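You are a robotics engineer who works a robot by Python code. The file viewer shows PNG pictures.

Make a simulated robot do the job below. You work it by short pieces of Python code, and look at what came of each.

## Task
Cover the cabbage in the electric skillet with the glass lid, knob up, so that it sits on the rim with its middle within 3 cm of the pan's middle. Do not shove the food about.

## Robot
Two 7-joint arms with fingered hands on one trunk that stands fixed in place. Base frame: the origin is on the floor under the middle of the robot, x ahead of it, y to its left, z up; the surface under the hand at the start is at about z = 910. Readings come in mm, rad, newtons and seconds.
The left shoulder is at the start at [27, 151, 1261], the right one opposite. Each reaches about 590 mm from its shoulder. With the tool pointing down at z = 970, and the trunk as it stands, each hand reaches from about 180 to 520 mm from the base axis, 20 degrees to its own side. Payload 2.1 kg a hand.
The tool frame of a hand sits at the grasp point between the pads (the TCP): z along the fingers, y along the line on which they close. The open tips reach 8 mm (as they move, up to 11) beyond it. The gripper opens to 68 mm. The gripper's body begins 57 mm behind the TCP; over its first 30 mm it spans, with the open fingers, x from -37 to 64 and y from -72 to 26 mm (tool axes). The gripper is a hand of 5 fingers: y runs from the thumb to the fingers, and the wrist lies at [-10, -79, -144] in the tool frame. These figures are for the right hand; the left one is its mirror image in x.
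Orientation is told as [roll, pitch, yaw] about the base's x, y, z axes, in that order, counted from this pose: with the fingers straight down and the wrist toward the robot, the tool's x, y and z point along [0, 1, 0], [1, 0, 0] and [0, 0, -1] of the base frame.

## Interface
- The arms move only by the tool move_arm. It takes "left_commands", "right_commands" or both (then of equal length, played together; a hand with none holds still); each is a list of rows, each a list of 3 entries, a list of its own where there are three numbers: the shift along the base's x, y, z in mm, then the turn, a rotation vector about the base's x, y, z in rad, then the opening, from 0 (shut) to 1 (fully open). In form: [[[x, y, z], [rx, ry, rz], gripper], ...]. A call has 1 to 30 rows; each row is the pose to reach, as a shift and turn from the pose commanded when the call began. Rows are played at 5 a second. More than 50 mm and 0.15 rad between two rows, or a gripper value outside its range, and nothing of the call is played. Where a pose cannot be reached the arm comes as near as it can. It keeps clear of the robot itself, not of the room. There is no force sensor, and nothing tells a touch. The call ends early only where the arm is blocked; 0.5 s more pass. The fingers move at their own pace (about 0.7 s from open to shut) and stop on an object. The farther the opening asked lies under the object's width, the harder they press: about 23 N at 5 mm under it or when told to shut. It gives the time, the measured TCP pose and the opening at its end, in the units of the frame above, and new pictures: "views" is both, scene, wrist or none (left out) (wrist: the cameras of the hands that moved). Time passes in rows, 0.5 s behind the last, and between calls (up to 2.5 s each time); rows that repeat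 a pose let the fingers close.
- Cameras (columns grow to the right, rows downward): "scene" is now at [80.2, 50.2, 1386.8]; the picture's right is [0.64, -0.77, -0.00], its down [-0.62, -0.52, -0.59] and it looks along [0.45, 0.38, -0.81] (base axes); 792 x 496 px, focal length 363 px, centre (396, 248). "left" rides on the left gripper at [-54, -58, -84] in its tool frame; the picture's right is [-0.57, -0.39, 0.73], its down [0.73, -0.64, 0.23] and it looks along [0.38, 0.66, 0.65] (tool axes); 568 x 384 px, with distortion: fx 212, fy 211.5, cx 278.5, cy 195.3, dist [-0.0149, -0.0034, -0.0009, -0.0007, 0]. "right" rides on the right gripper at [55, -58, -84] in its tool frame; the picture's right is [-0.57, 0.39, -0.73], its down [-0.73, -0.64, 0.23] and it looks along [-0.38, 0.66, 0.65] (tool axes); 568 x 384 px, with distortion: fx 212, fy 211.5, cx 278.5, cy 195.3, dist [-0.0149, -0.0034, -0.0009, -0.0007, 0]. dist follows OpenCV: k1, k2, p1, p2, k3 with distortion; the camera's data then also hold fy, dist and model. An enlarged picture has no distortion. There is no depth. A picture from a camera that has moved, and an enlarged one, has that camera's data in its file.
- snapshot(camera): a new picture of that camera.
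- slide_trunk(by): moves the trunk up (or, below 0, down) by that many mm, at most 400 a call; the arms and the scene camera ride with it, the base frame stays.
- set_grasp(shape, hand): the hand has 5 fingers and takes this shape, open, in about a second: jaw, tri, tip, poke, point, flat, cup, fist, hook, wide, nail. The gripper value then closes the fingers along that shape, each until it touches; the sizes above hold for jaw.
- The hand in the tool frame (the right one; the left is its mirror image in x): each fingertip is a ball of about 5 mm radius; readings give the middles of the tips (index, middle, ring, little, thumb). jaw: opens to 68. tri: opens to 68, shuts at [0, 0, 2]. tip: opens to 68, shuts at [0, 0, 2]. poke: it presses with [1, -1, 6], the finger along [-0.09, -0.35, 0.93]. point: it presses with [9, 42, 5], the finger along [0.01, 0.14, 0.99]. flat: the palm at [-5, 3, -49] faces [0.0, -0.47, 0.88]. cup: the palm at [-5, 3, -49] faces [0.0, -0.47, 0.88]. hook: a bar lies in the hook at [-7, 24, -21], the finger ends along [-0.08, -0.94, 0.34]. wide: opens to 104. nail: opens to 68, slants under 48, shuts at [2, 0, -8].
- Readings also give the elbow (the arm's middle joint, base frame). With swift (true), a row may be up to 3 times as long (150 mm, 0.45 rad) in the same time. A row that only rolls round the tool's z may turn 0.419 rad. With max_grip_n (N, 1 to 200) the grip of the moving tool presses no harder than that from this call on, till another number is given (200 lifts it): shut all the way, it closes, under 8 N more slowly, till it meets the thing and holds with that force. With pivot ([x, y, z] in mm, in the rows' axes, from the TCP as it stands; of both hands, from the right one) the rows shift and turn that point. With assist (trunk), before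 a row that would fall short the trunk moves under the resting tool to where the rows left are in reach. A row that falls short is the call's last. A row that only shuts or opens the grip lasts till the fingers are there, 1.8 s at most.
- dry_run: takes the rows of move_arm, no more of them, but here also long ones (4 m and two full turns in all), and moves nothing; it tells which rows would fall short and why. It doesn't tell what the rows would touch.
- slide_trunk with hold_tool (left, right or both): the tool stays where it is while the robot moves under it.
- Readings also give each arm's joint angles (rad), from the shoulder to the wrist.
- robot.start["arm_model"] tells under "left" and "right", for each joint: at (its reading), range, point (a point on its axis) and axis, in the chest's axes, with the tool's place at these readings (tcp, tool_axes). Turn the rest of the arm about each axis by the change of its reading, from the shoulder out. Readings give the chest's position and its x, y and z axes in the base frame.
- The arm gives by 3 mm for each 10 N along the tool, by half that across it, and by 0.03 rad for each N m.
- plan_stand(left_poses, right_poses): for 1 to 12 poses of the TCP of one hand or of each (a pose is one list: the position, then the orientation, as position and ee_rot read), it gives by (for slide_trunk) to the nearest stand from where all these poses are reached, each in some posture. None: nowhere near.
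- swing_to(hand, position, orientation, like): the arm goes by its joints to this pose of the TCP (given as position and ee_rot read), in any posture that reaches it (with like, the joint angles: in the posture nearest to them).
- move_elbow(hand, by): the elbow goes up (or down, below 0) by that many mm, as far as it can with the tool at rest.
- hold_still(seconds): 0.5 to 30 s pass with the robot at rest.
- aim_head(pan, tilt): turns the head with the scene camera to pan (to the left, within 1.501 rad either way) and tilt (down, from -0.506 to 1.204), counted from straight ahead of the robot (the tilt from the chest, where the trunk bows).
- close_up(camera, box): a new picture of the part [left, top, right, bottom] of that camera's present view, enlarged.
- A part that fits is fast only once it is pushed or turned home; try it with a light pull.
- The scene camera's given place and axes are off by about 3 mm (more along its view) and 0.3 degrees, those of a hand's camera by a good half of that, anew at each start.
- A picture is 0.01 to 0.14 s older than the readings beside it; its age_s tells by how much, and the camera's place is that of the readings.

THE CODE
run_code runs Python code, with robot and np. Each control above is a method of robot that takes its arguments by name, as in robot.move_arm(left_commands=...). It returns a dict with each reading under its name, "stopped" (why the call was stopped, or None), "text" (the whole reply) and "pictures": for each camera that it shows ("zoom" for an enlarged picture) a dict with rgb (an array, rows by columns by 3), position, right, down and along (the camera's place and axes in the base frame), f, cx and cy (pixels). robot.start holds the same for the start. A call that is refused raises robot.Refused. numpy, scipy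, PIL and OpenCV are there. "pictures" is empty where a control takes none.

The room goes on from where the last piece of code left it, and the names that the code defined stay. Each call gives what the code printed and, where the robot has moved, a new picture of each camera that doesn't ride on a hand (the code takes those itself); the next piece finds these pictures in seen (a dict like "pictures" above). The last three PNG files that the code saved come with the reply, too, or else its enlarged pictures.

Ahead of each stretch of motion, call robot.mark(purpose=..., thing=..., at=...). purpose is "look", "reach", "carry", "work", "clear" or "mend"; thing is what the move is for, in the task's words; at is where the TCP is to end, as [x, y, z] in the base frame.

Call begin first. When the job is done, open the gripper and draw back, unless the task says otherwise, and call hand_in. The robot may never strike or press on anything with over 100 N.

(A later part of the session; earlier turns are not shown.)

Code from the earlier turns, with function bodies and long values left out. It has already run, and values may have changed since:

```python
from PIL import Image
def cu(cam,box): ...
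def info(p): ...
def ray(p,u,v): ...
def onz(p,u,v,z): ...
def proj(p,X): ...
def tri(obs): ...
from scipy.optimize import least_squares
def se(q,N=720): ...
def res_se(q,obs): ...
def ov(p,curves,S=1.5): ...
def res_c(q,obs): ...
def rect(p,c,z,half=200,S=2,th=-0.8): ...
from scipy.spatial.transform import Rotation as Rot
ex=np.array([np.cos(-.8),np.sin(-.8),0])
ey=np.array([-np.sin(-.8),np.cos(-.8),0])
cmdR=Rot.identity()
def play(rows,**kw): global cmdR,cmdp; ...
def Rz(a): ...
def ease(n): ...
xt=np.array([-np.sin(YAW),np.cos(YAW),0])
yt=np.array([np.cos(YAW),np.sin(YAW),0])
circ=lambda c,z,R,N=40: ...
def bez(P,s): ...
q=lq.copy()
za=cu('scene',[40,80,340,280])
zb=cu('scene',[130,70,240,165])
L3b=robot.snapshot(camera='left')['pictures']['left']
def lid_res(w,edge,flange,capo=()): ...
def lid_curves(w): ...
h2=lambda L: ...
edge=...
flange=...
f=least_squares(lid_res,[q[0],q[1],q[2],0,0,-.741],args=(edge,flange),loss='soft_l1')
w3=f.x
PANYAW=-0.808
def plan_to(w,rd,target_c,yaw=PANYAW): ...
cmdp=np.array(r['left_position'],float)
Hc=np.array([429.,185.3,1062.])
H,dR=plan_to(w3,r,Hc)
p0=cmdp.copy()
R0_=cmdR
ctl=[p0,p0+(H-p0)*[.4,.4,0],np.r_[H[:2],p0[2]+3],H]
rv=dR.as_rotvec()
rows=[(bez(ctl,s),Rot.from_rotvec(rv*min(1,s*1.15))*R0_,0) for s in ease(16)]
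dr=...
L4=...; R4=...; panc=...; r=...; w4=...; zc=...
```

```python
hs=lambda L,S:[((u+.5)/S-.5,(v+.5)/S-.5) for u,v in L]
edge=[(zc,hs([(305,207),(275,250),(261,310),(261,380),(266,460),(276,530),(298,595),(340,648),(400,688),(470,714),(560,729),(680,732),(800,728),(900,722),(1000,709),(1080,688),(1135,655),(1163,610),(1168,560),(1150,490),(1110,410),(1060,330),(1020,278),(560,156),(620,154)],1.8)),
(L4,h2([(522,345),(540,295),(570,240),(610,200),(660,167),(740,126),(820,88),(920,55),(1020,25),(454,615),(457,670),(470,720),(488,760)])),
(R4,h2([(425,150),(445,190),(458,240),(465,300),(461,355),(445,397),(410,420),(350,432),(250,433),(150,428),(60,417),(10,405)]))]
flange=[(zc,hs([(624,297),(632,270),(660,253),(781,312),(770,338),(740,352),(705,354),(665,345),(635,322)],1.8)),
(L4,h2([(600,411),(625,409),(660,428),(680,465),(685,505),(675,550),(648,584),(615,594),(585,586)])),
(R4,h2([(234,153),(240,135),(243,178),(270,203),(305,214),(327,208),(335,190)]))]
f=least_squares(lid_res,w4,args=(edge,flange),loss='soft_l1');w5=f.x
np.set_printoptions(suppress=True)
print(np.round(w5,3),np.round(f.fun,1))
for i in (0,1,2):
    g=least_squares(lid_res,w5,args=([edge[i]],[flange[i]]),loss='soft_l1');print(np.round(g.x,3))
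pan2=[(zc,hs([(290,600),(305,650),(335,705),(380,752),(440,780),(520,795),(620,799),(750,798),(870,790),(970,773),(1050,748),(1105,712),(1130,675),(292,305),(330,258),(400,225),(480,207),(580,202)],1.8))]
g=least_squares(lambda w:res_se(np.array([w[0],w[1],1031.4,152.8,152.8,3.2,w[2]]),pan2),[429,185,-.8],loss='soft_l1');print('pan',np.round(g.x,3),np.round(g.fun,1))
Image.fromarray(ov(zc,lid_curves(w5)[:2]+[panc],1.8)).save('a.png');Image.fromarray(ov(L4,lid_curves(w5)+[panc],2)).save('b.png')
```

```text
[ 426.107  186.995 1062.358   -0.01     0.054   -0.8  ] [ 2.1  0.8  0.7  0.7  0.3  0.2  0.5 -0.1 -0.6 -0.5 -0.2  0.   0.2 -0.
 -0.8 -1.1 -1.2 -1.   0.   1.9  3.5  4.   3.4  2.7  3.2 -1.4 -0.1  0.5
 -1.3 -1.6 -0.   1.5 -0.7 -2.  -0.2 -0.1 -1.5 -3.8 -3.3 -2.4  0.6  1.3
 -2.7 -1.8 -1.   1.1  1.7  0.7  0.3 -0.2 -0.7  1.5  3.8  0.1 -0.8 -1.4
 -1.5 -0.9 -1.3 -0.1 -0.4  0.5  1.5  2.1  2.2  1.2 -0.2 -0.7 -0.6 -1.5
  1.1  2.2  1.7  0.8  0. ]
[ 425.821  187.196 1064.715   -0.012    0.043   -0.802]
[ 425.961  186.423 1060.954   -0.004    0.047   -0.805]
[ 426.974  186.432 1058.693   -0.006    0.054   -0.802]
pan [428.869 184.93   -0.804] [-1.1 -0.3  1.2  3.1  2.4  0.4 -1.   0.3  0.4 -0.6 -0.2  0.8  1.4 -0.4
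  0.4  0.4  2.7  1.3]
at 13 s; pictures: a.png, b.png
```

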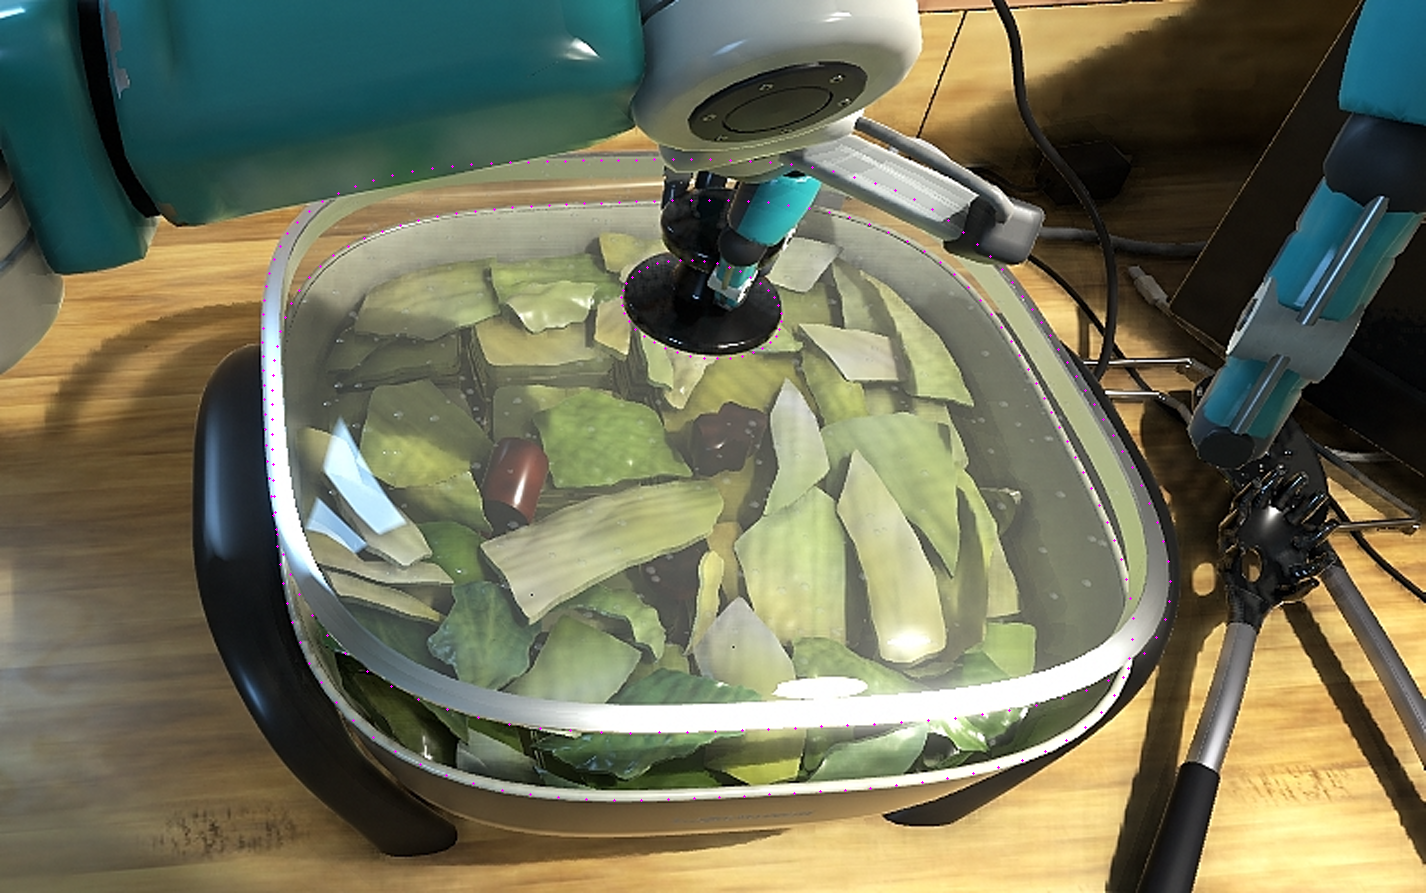

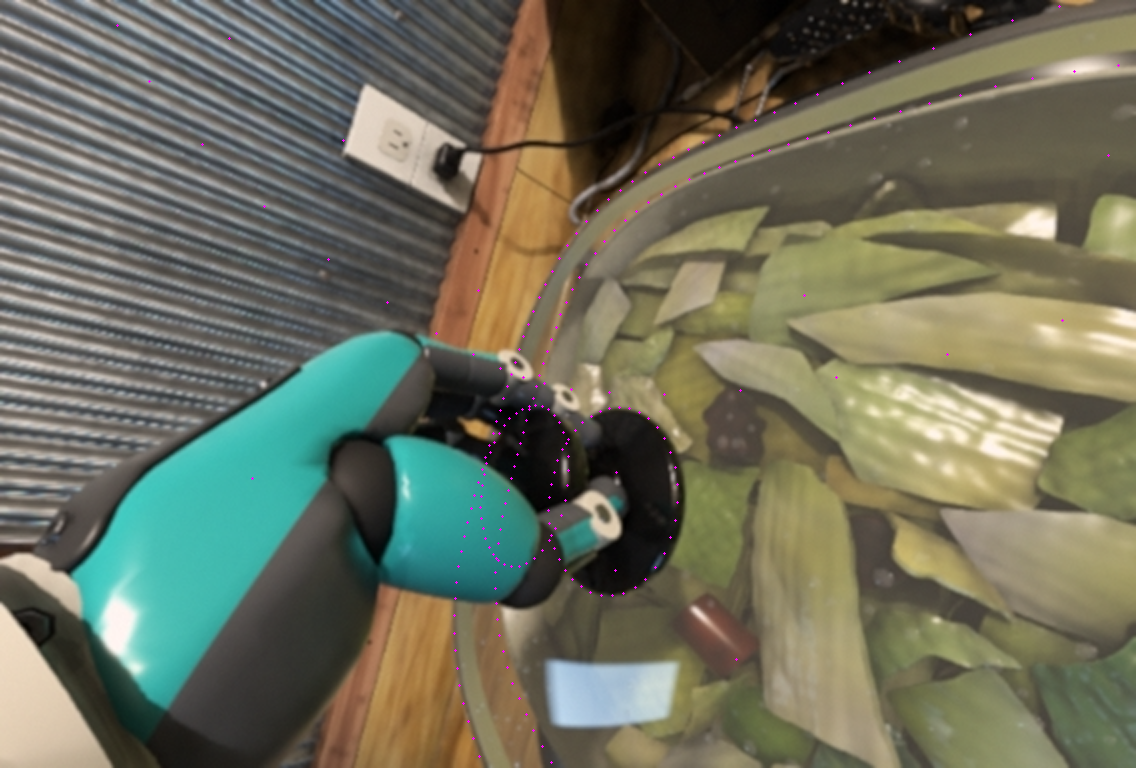

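```python
w5u=np.array([426.0,186.8,1062.3,-0.008,0.048,-0.802])
Tc=np.array([429.,185.1,1032.])
E,dR=plan_to(w5u,r,Tc,-0.806);print(E,dR.as_rotvec())
cmdp=np.array(r['left_position'],float)
p0=cmdp.copy();R0_=cmdR;rv=dR.as_rotvec();rows=[]
for s,k in zip([.12,.35,.58,.77,.91,1.0],[.35,.8,1,1,1,1]):
    p=p0+(E-p0)*[k,k,s];rows.append((p,Rot.from_rotvec(rv*k)*R0_,0))
robot.mark(purpose='carry',thing='glass lid',at=list(map(float,E)))
r=play(rows,views='both')
L5=r['pictures']['left']
w6=np.r_[Tc,0,0,-.806]
zd=cu('scene',[335,90,655,320]);R5=robot.snapshot(camera='right')['pictures']['right']
Image.fromarray(ov(zd,[],1.8)).save('a.png');Image.fromarray(ov(L5,lid_curves(w6),2)).save('b.png');Image.fromarray(ov(zd,lid_curves(w6)[:2],1.8)).save('c.png')
```

```text
[ 430.22124934  175.38838498 1082.84302394] [ 0.00790399 -0.04801594 -0.00399921]
clock: 15.0
left_position: [429.1, 175.9, 1083.3]
left_ee_rot: [0.047, -0.096, 0.223]
left_opening: 18.6
left_shape: jaw
left_fingertips: [[-3.3, 11.0, 1.1], [6.4, 13.9, 0.4], [19.2, 13.3, -0.5], [29.7, 11.6, -8.0], [-0.5, -8.3, 0.2]]
left_joint angles: [1.204, 0.822, -1.218, 1.752, 0.632, -1.365, 1.115]
left_elbow: [186.9, 294.9, 1208.5]
right_position: [298.2, 39.2, 1262.7]
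right_ee_rot: [-0.005, 0.001, -0.001]
right_opening: 67.9
right_shape: jaw
right_fingertips: [[3.7, 37.7, 2.3], [-7.9, 39.3, 3.8], [-18.4, 38.7, 0.1], [-28.3, 37.2, -11.6], [-0.1, -39.1, 0.6]]
right_joint angles: [2.19, 0.225, -1.496, 1.847, -1.613, 1.648, -1.524]
right_elbow: [209.7, -173.1, 1385.3]
left joints allow a turn about the tool's z of: [1.92, -1.745]
trunk travel left (down, up): [-505.0, 399.0]
chest position: [14.3, 2.8, 1263.3]
chest axes: [[0.9993, 0.0, -0.0372], [0.0, 1.0, -0.002], [0.0372, 0.002, 0.9993]]
head pan, tilt: [0.7, 0.937]
at 15 s; pictures: scene, a.png, b.png, c.png
```

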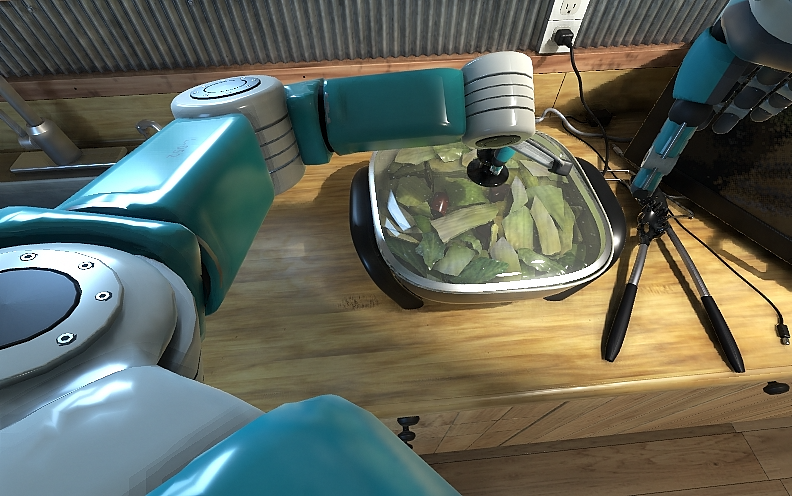

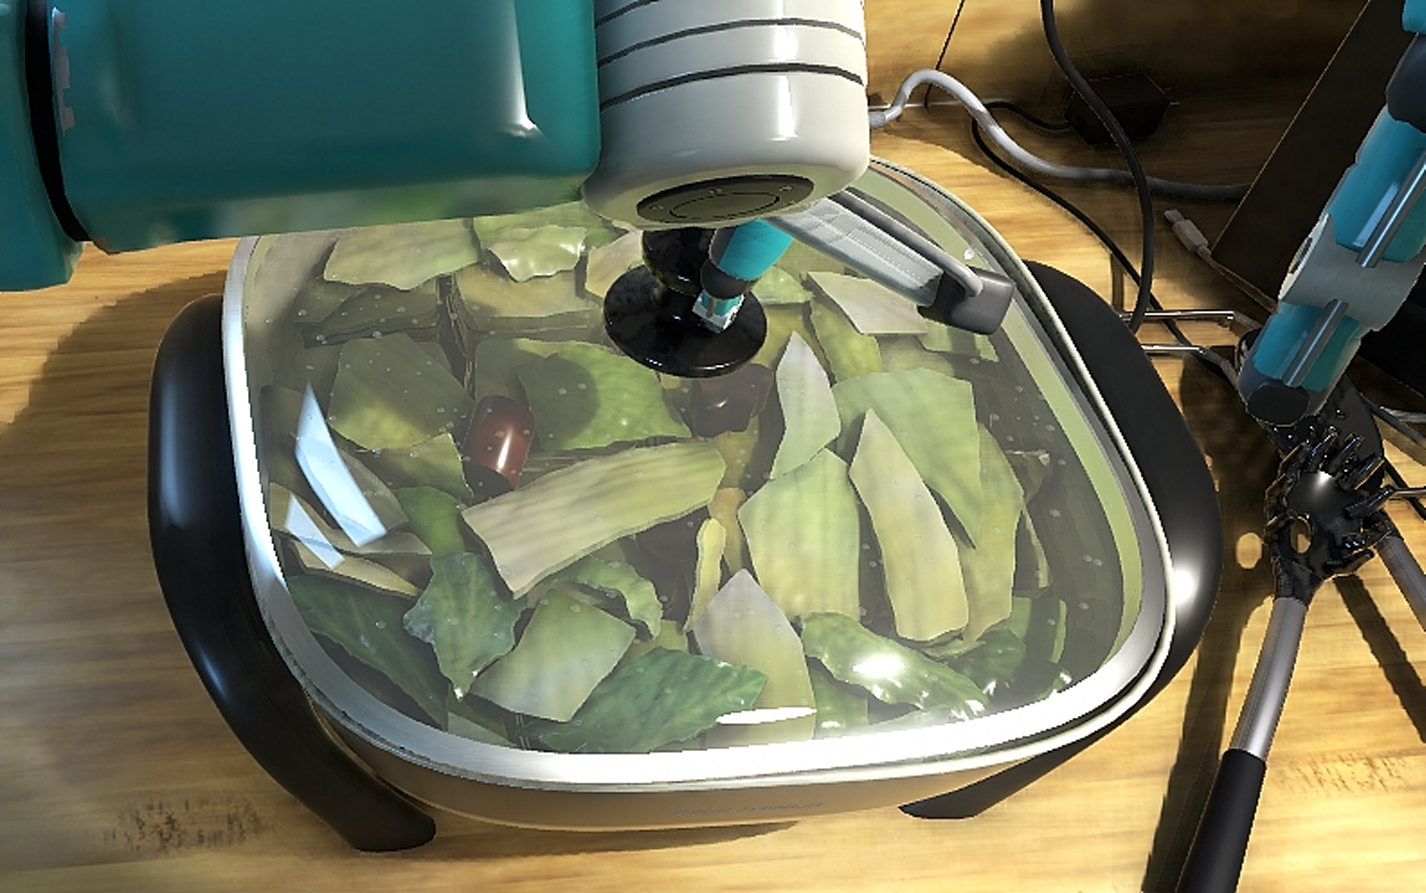

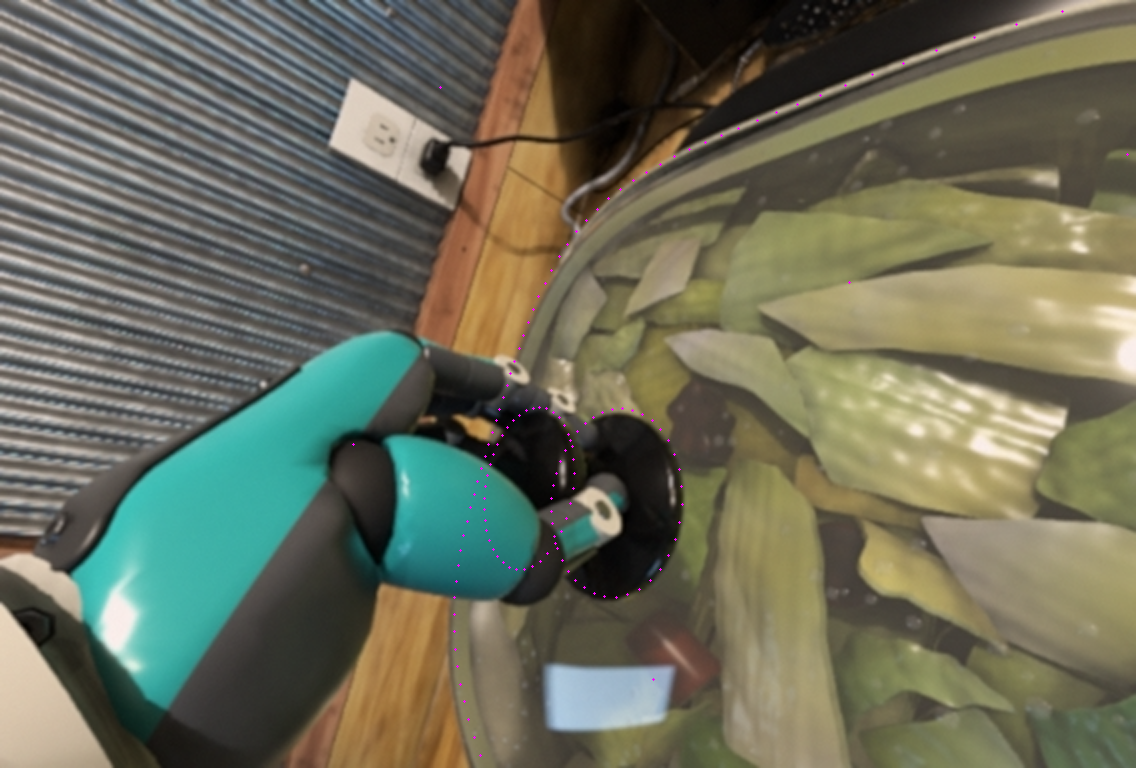

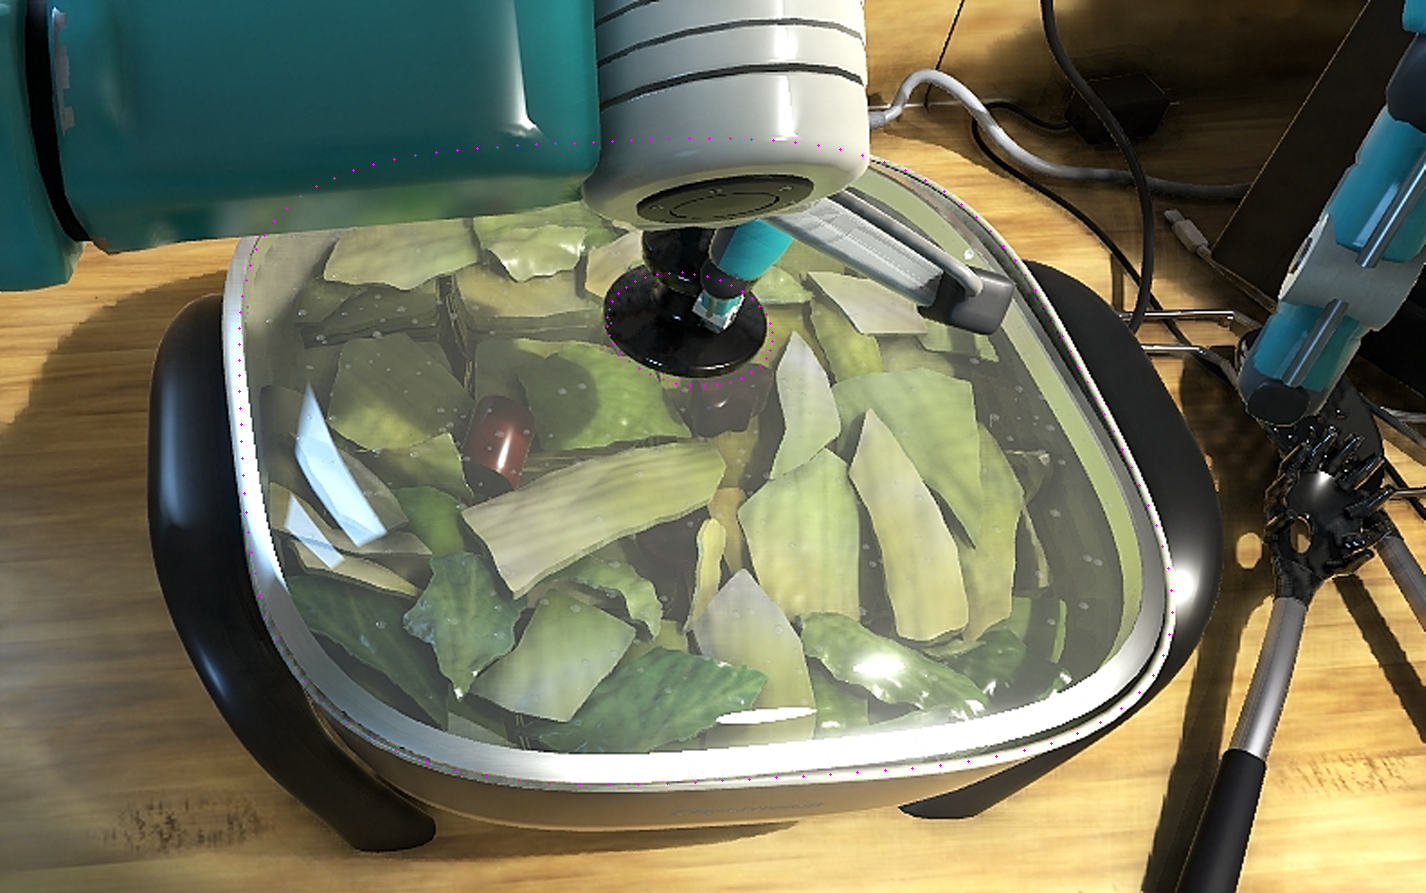

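```python
edge=[(zd,hs([(240,238),(225,280),(223,350),(229,440),(240,530),(260,610),(295,677),(350,722),(430,760),(520,779),(620,783),(750,777),(880,765),(990,745),(1070,720),(1130,680),(1158,635),(1165,590),(1152,520),(1115,435),(1065,345),(1015,270),(960,210),(890,170)],1.8)),
(L5,h2([(520,358),(543,300),(575,245),(620,200),(680,162),(760,125),(850,90),(950,55),(1060,22),(452,615),(454,680),(463,730),(472,762)]))]
flange=[(zd,hs([(604,315),(612,287),(640,266),(767,330),(757,358),(725,374),(690,377),(650,368),(617,345)],1.8)),
(L5,h2([(600,414),(625,413),(658,432),(677,468),(682,510),(672,555),(645,588),(610,598),(580,590)]))]
f=least_squares(lid_res,w6,args=(edge,flange),loss='soft_l1');w7=f.x
print(np.round(w7,3),np.round(f.fun,1))
for i in (0,1):
    g=least_squares(lid_res,w7,args=([edge[i]],[flange[i]]),loss='soft_l1');print(np.round(g.x,3))
print('offset along counter',(w7[:3]-[429,185.1,0])@ex,(w7[:3]-[429,185.1,0])@ey)
for n,b in (('a',[350,200,480,300]),('b',[510,200,640,305]),('c',[530,120,640,220])):
    Image.fromarray(cu('scene',b)['rgb']).save(n+'.png')
```

```text
[ 426.662  186.706 1033.625   -0.003    0.025   -0.785] [ 3.2  2.9  1.7  1.3  0.5  0.5  1.1 -0.1  0.1  0.8  1.   1.1  0.4 -1.3
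 -2.  -2.1 -1.6 -0.7  0.7  2.1  2.8  2.5  2.9  1.9 -1.7 -1.8 -1.1 -0.7
  0.4  0.8 -0.1 -1.2 -1.8 -0.3 -0.3  0.1  0.3 -0.9  0.6  3.   0.2 -0.2
 -1.  -1.3 -1.2 -1.2  0.9  0.6  1.3  1.9  2.2  2.   0.6 -1.2 -1.4]
[ 425.658  187.358 1036.902    0.012    0.013   -0.769]
[ 426.504  184.896 1033.289    0.005    0.028   -0.801]
offset along counter -2.780979899549557 -0.5582220157197695
at 15 s; pictures: a.png, b.png, c.png
```

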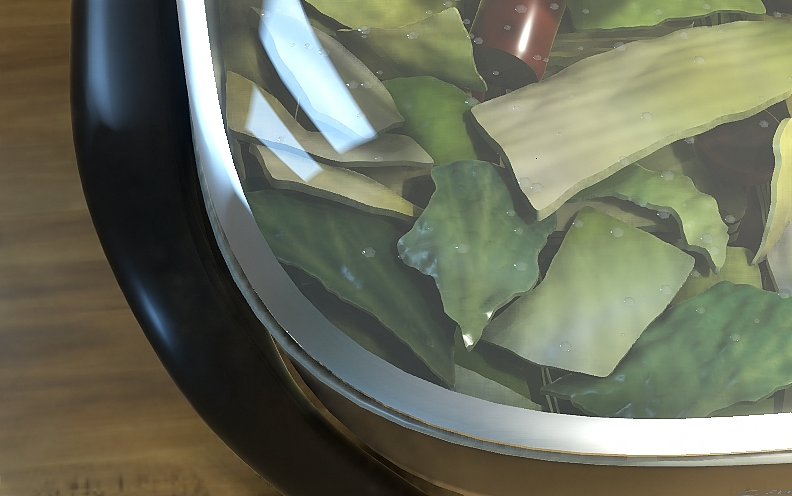

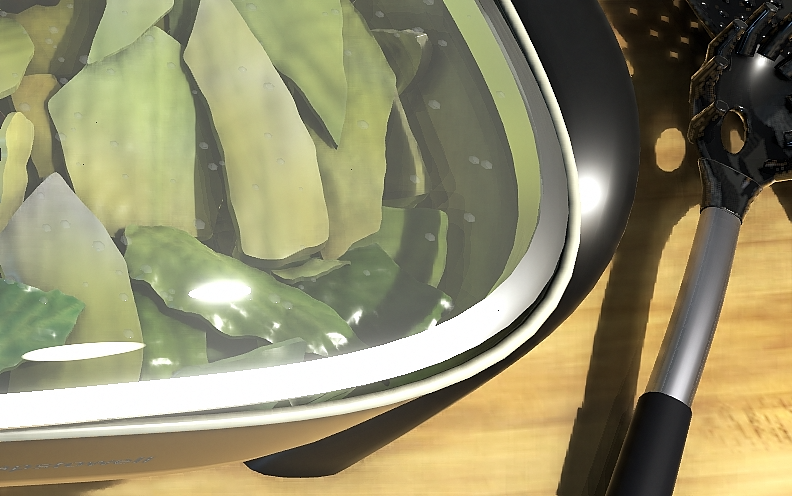

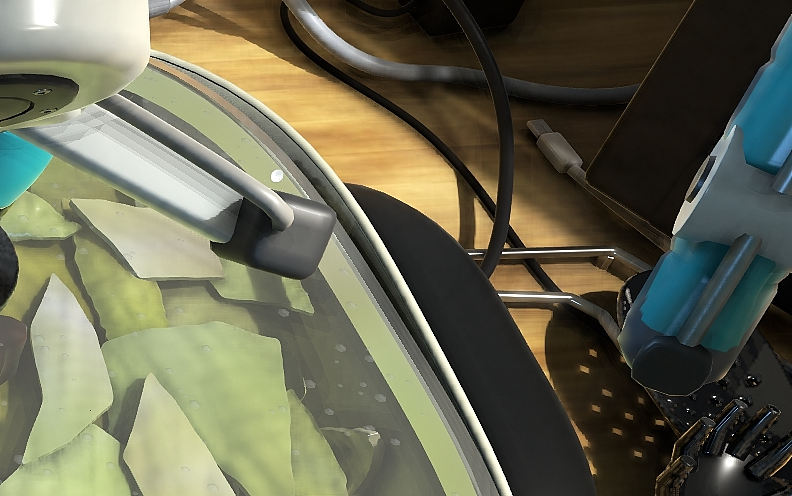

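```python
w7u=np.array([426.5,187.1,1034.0,0.0,0.02,-0.792])
Tc=np.array([429.,184.8,1030.5])
E,dR=plan_to(w7u,r,Tc,-0.806);print(E-r['left_position'],dR.as_rotvec())
cmdp=np.array(r['left_position'],float)
p0=cmdp.copy();R0_=cmdR;rv=dR.as_rotvec();rows=[]
for s,k in zip([.1,.55,1.0],[.6,1,1]):
    rows.append((p0+(E-p0)*[k,k,s],Rot.from_rotvec(rv*k)*R0_,0))
robot.mark(purpose='carry',thing='glass lid',at=list(map(float,E)))
r=play(rows,views='both')
L6=r['pictures']['left']
ze=cu('scene',[335,90,655,320])
Image.fromarray(ov(ze,[],1.8)).save('a.png');Image.fromarray(ov(L6,[],2)).save('b.png');Image.fromarray(cu('scene',[510,200,640,305])['rgb']).save('c.png')
```

```text
[ 1.35659275 -2.32149132 -3.45786314] [-0.00014    -0.01999967 -0.01399953]
clock: 16.5
left_position: [430.2, 173.7, 1082.0]
left_ee_rot: [0.043, -0.109, 0.208]
left_opening: 18.7
left_shape: jaw
left_fingertips: [[-2.9, 10.2, 0.8], [6.4, 13.9, 0.4], [19.2, 13.3, -0.5], [29.2, 12.2, -9.7], [-1.3, -8.8, -1.5]]
left_joint angles: [1.196, 0.817, -1.218, 1.751, 0.614, -1.344, 1.117]
left_elbow: [185.2, 295.3, 1204.0]
right_position: [297.9, 39.1, 1262.6]
right_ee_rot: [-0.005, 0.001, -0.001]
right_opening: 67.9
right_shape: jaw
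right_fingertips: [[3.7, 37.7, 2.3], [-7.9, 39.3, 3.8], [-18.4, 38.7, 0.1], [-28.3, 37.2, -11.6], [-0.1, -39.1, 0.6]]
right_joint angles: [2.185, 0.23, -1.497, 1.847, -1.616, 1.644, -1.529]
right_elbow: [209.8, -173.9, 1388.3]
left joints allow a turn about the tool's z of: [1.92, -1.745]
trunk travel left (down, up): [-505.0, 399.0]
chest position: [12.2, 4.1, 1263.0]
chest axes: [[0.9994, 0.0002, -0.0357], [-0.0003, 1.0, -0.0028], [0.0357, 0.0028, 0.9994]]
head pan, tilt: [0.698, 0.937]
at 18 s; pictures: scene, a.png, b.png, c.png
```

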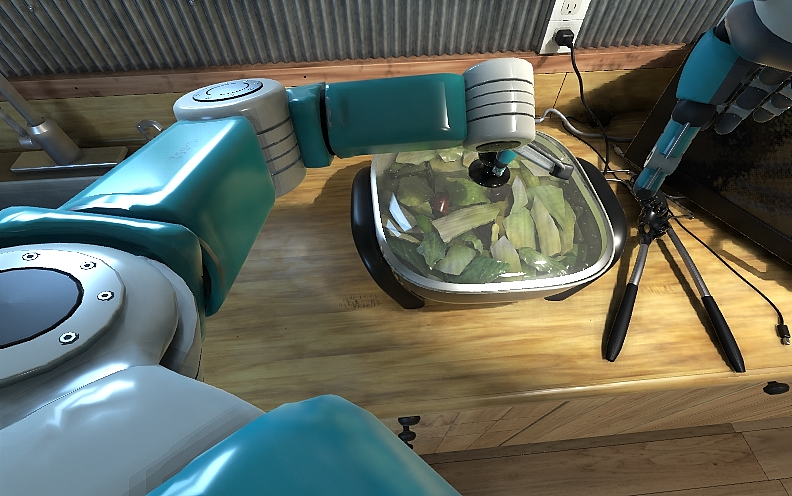

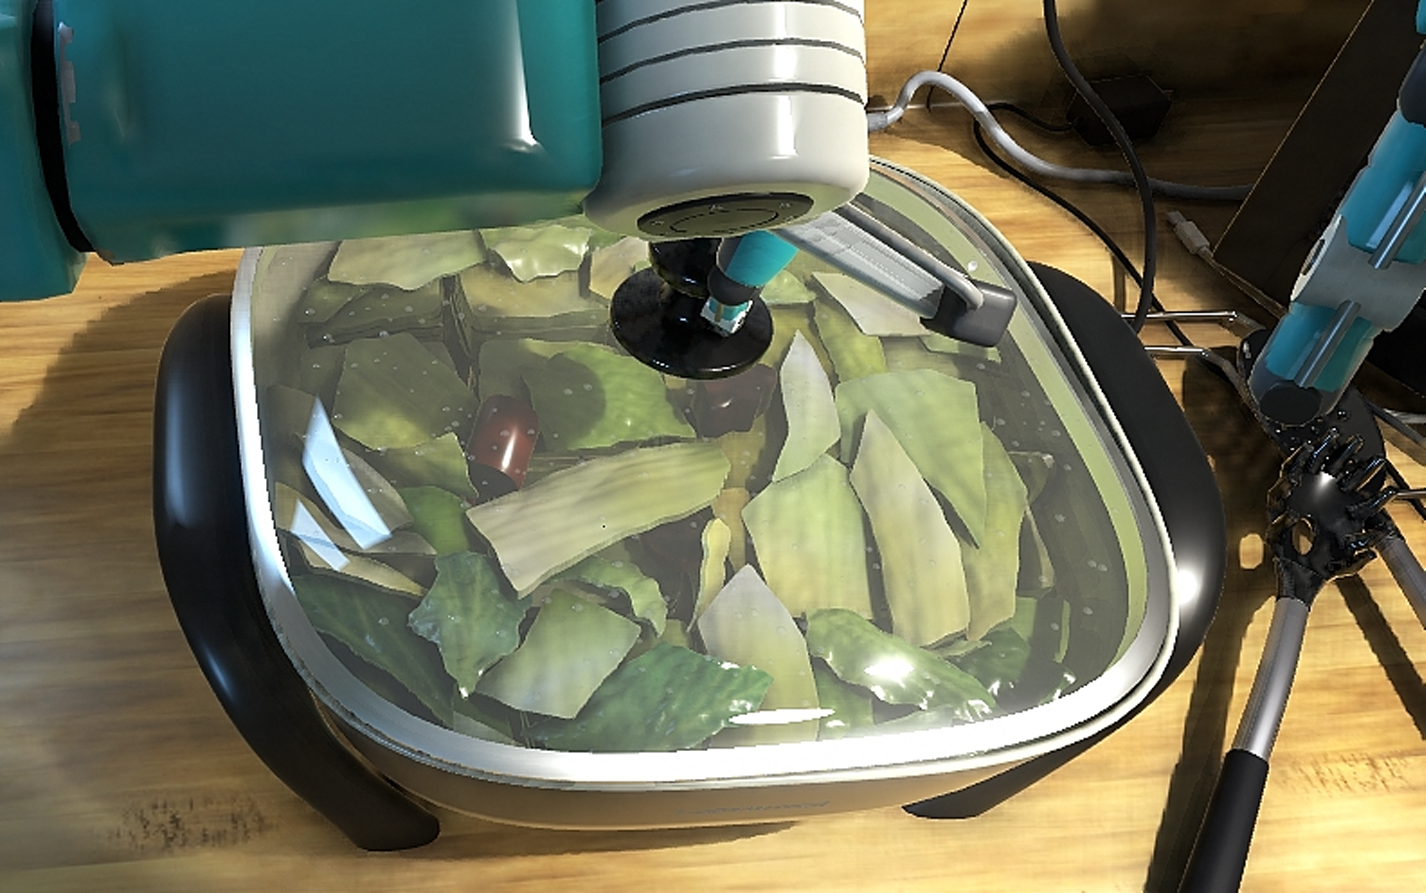

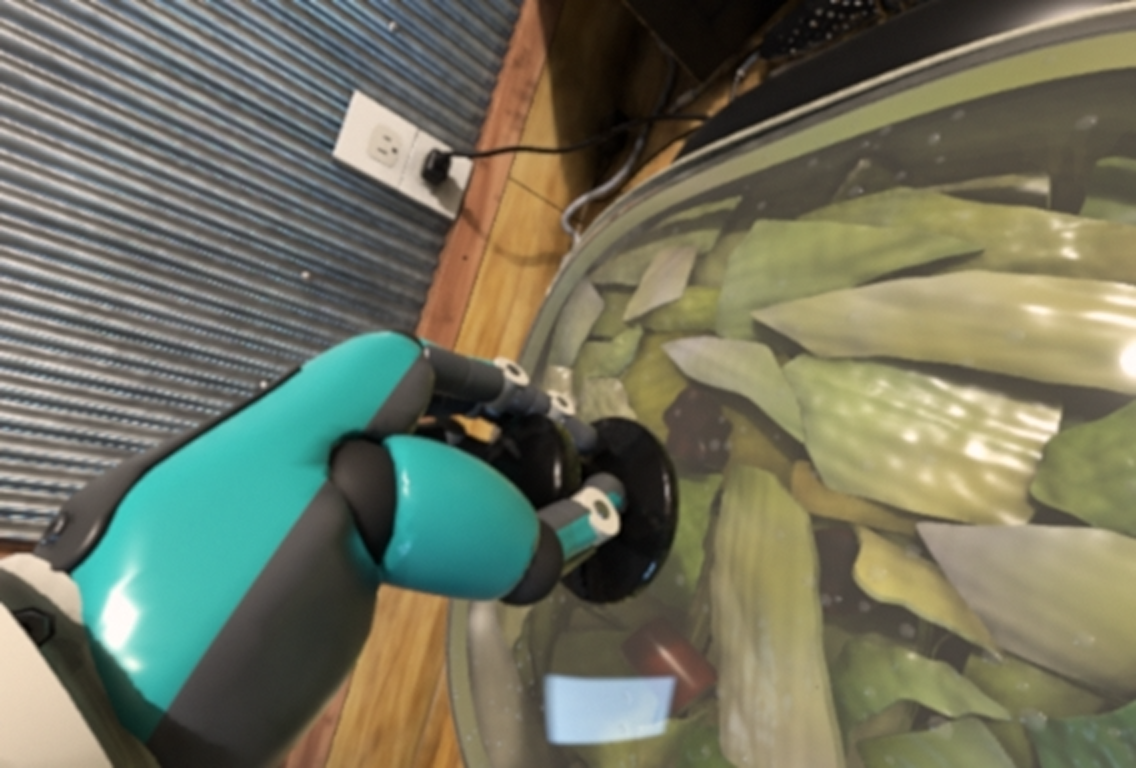

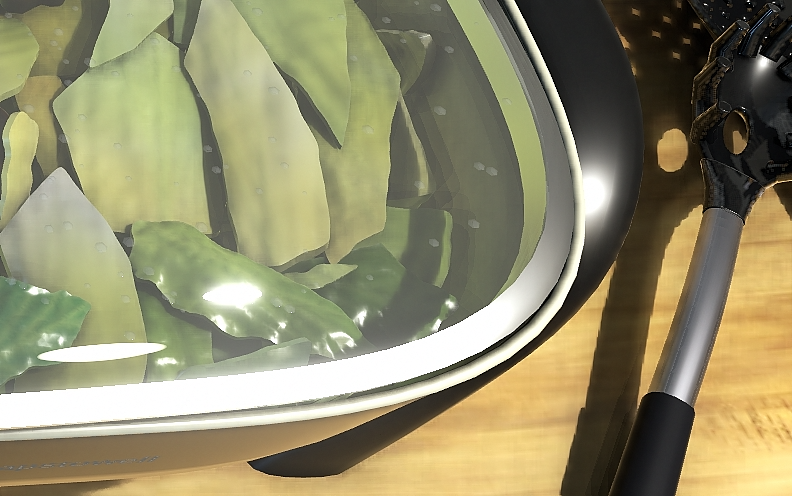

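```python
END=np.array([335.,275.,1215.])
robot.mark(purpose='clear',thing='glass lid',at=list(map(float,END)))
r=play([(cmdp+[0,0,1.5],cmdR,1)])
if r['left_opening']>60:
    p0=cmdp.copy();R0_=cmdR;rv=(Rz(0.3)*R0_.inv()).as_rotvec()
    ctl=[p0,p0+[0,0,60],p0+[0,0,110],END]
    rows=[(bez(ctl,s),Rot.from_rotvec(rv*s)*R0_,1) for s in ease(8)]
    r=play(rows,views='both')
zf=cu('scene',[335,90,655,320]);R7=robot.snapshot(camera='right')['pictures']['right'];L7=robot.snapshot(camera='left')['pictures']['left']
Image.fromarray(ov(zf,[],1.8)).save('a.png');Image.fromarray(ov(L7,[],2)).save('b.png');zr2=cu('right',[0,0,290,240]);Image.fromarray(ov(zr2,[],2)).save('c.png')
```

```text
clock: 19.0
left_position: [430.3, 172.6, 1079.4]
left_ee_rot: [0.041, -0.117, 0.208]
left_opening: 22.3
left_shape: jaw
left_fingertips: [[-3.0, 11.0, 1.3], [8.0, 15.1, 1.4], [19.8, 15.5, -0.9], [31.4, 14.4, -7.9], [-1.1, -9.1, -1.5]]
left_joint angles: [1.192, 0.813, -1.22, 1.752, 0.602, -1.344, 1.124]
left_elbow: [185.4, 293.9, 1205.0]
right_position: [298.1, 38.4, 1262.6]
right_ee_rot: [-0.003, 0.001, -0.001]
right_opening: 67.9
right_shape: jaw
right_fingertips: [[3.7, 37.7, 2.3], [-7.9, 39.3, 3.8], [-18.4, 38.7, 0.1], [-28.3, 37.2, -11.6], [-0.1, -39.1, 0.6]]
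right_joint angles: [2.187, 0.229, -1.497, 1.845, -1.614, 1.644, -1.529]
right_elbow: [207.5, -175.5, 1383.4]
left joints allow a turn about the tool's z of: [1.92, -1.745]
trunk travel left (down, up): [-505.0, 399.0]
chest position: [12.6, 1.9, 1263.4]
chest axes: [[0.9994, -0.0002, -0.0359], [0.0001, 1.0, -0.002], [0.0359, 0.002, 0.9994]]
head pan, tilt: [0.7, 0.937]
at 19 s; pictures: scene, a.png, b.png, c.png
```

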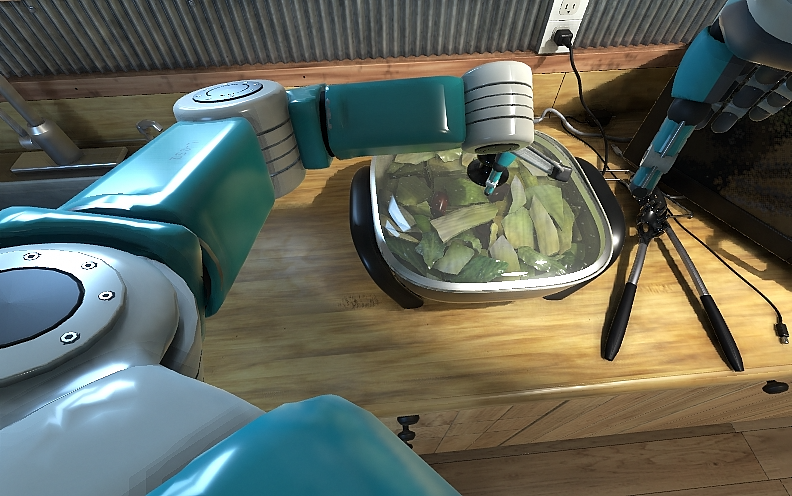

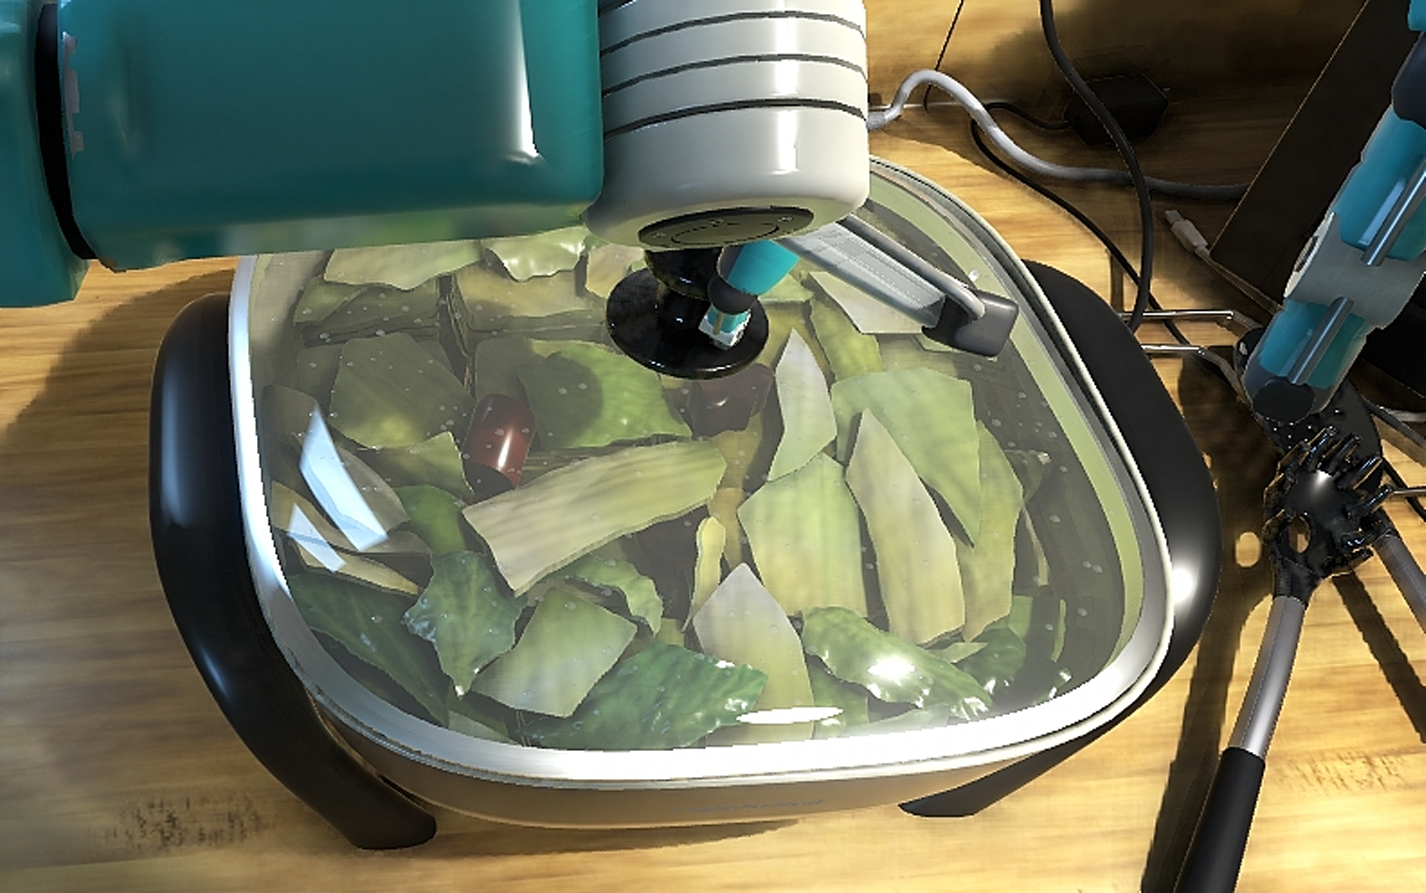

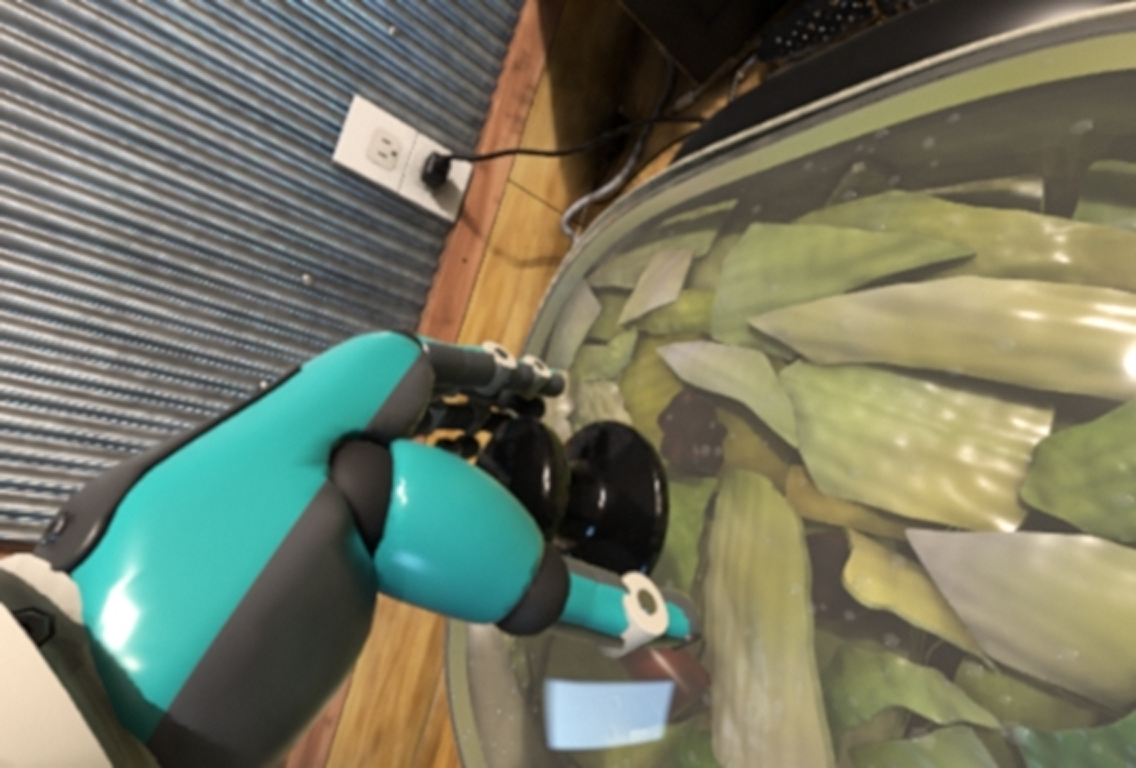

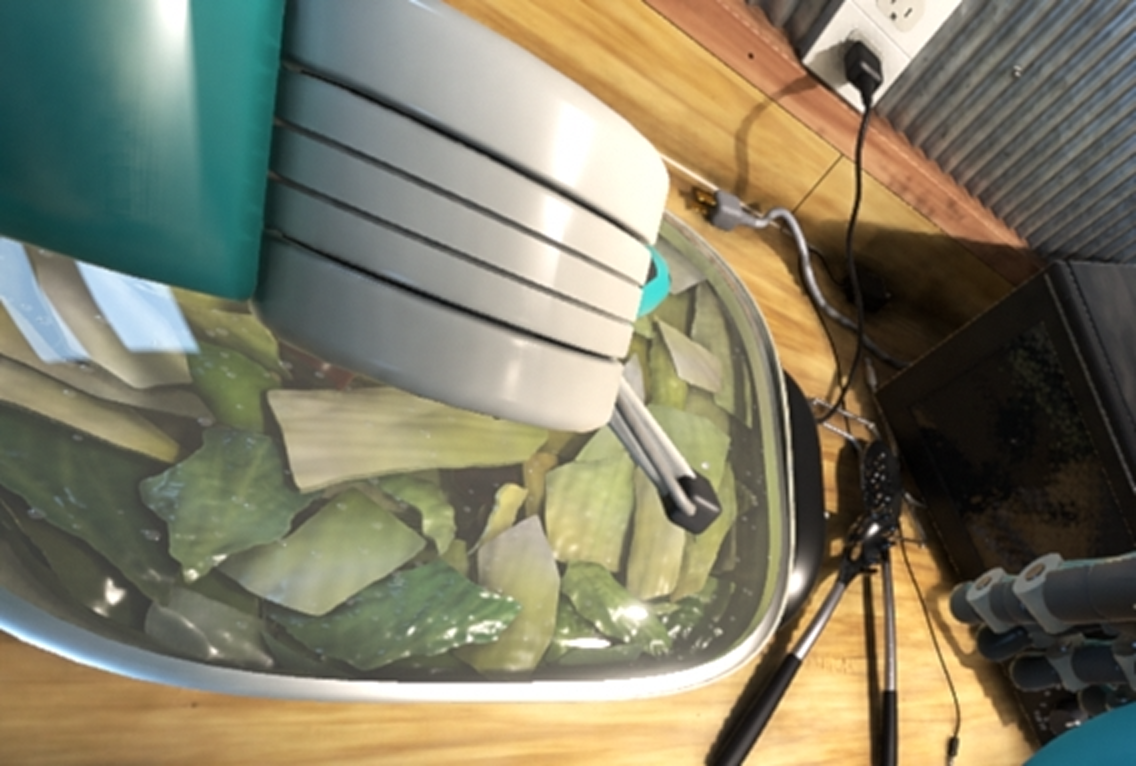

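```python
robot.mark(purpose='clear',thing='glass lid',at=list(map(float,END)))
p0=cmdp.copy();R0_=cmdR;rv=(Rz(0.3)*R0_.inv()).as_rotvec()
ctl=[p0,p0+[-3,0,60],p0+[-3,0,110],END]
rows=[(bez(ctl,s),Rot.from_rotvec(rv*s)*R0_,1) for s in ease(8)]
r=play(rows,views='both')
zf=cu('scene',[335,105,645,320]);L7=robot.snapshot(camera='left')['pictures']['left']
Image.fromarray(ov(zf,[],1.8)).save('a.png');Image.fromarray(ov(L7,[],2)).save('b.png');zr2=cu('right',[0,0,290,240]);Image.fromarray(ov(zr2,[],2)).save('c.png')
```

```text
clock: 21.5
left_position: [334.7, 274.2, 1212.4]
left_ee_rot: [-0.002, -0.002, 0.298]
left_opening: 62.4
left_shape: jaw
left_fingertips: [[-3.9, 37.3, 1.9], [7.5, 38.3, 2.1], [17.7, 39.3, -0.2], [28.0, 37.5, -12.0], [0.2, -39.3, 1.6]]
left_joint angles: [1.367, 1.333, -0.86, 2.035, 1.203, -1.634, 0.876]
left_elbow: [97.5, 359.0, 1270.2]
right_position: [298.2, 38.7, 1262.6]
right_ee_rot: [-0.003, 0.001, -0.001]
right_opening: 67.9
right_shape: jaw
right_fingertips: [[3.7, 37.7, 2.3], [-7.9, 39.3, 3.8], [-18.4, 38.7, 0.1], [-28.3, 37.2, -11.6], [-0.1, -39.1, 0.6]]
right_joint angles: [2.18, 0.227, -1.504, 1.845, -1.621, 1.639, -1.527]
right_elbow: [209.1, -175.3, 1388.4]
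left joints allow a turn about the tool's z of: [2.094, -2.269]
trunk travel left (down, up): [-505.0, 399.0]
chest position: [11.4, 2.2, 1266.0]
chest axes: [[0.9994, -0.0001, -0.0347], [0.0, 1.0, -0.0018], [0.0347, 0.0018, 0.9994]]
head pan, tilt: [0.7, 0.937]
at 22 s; pictures: scene, a.png, b.png, c.png
```

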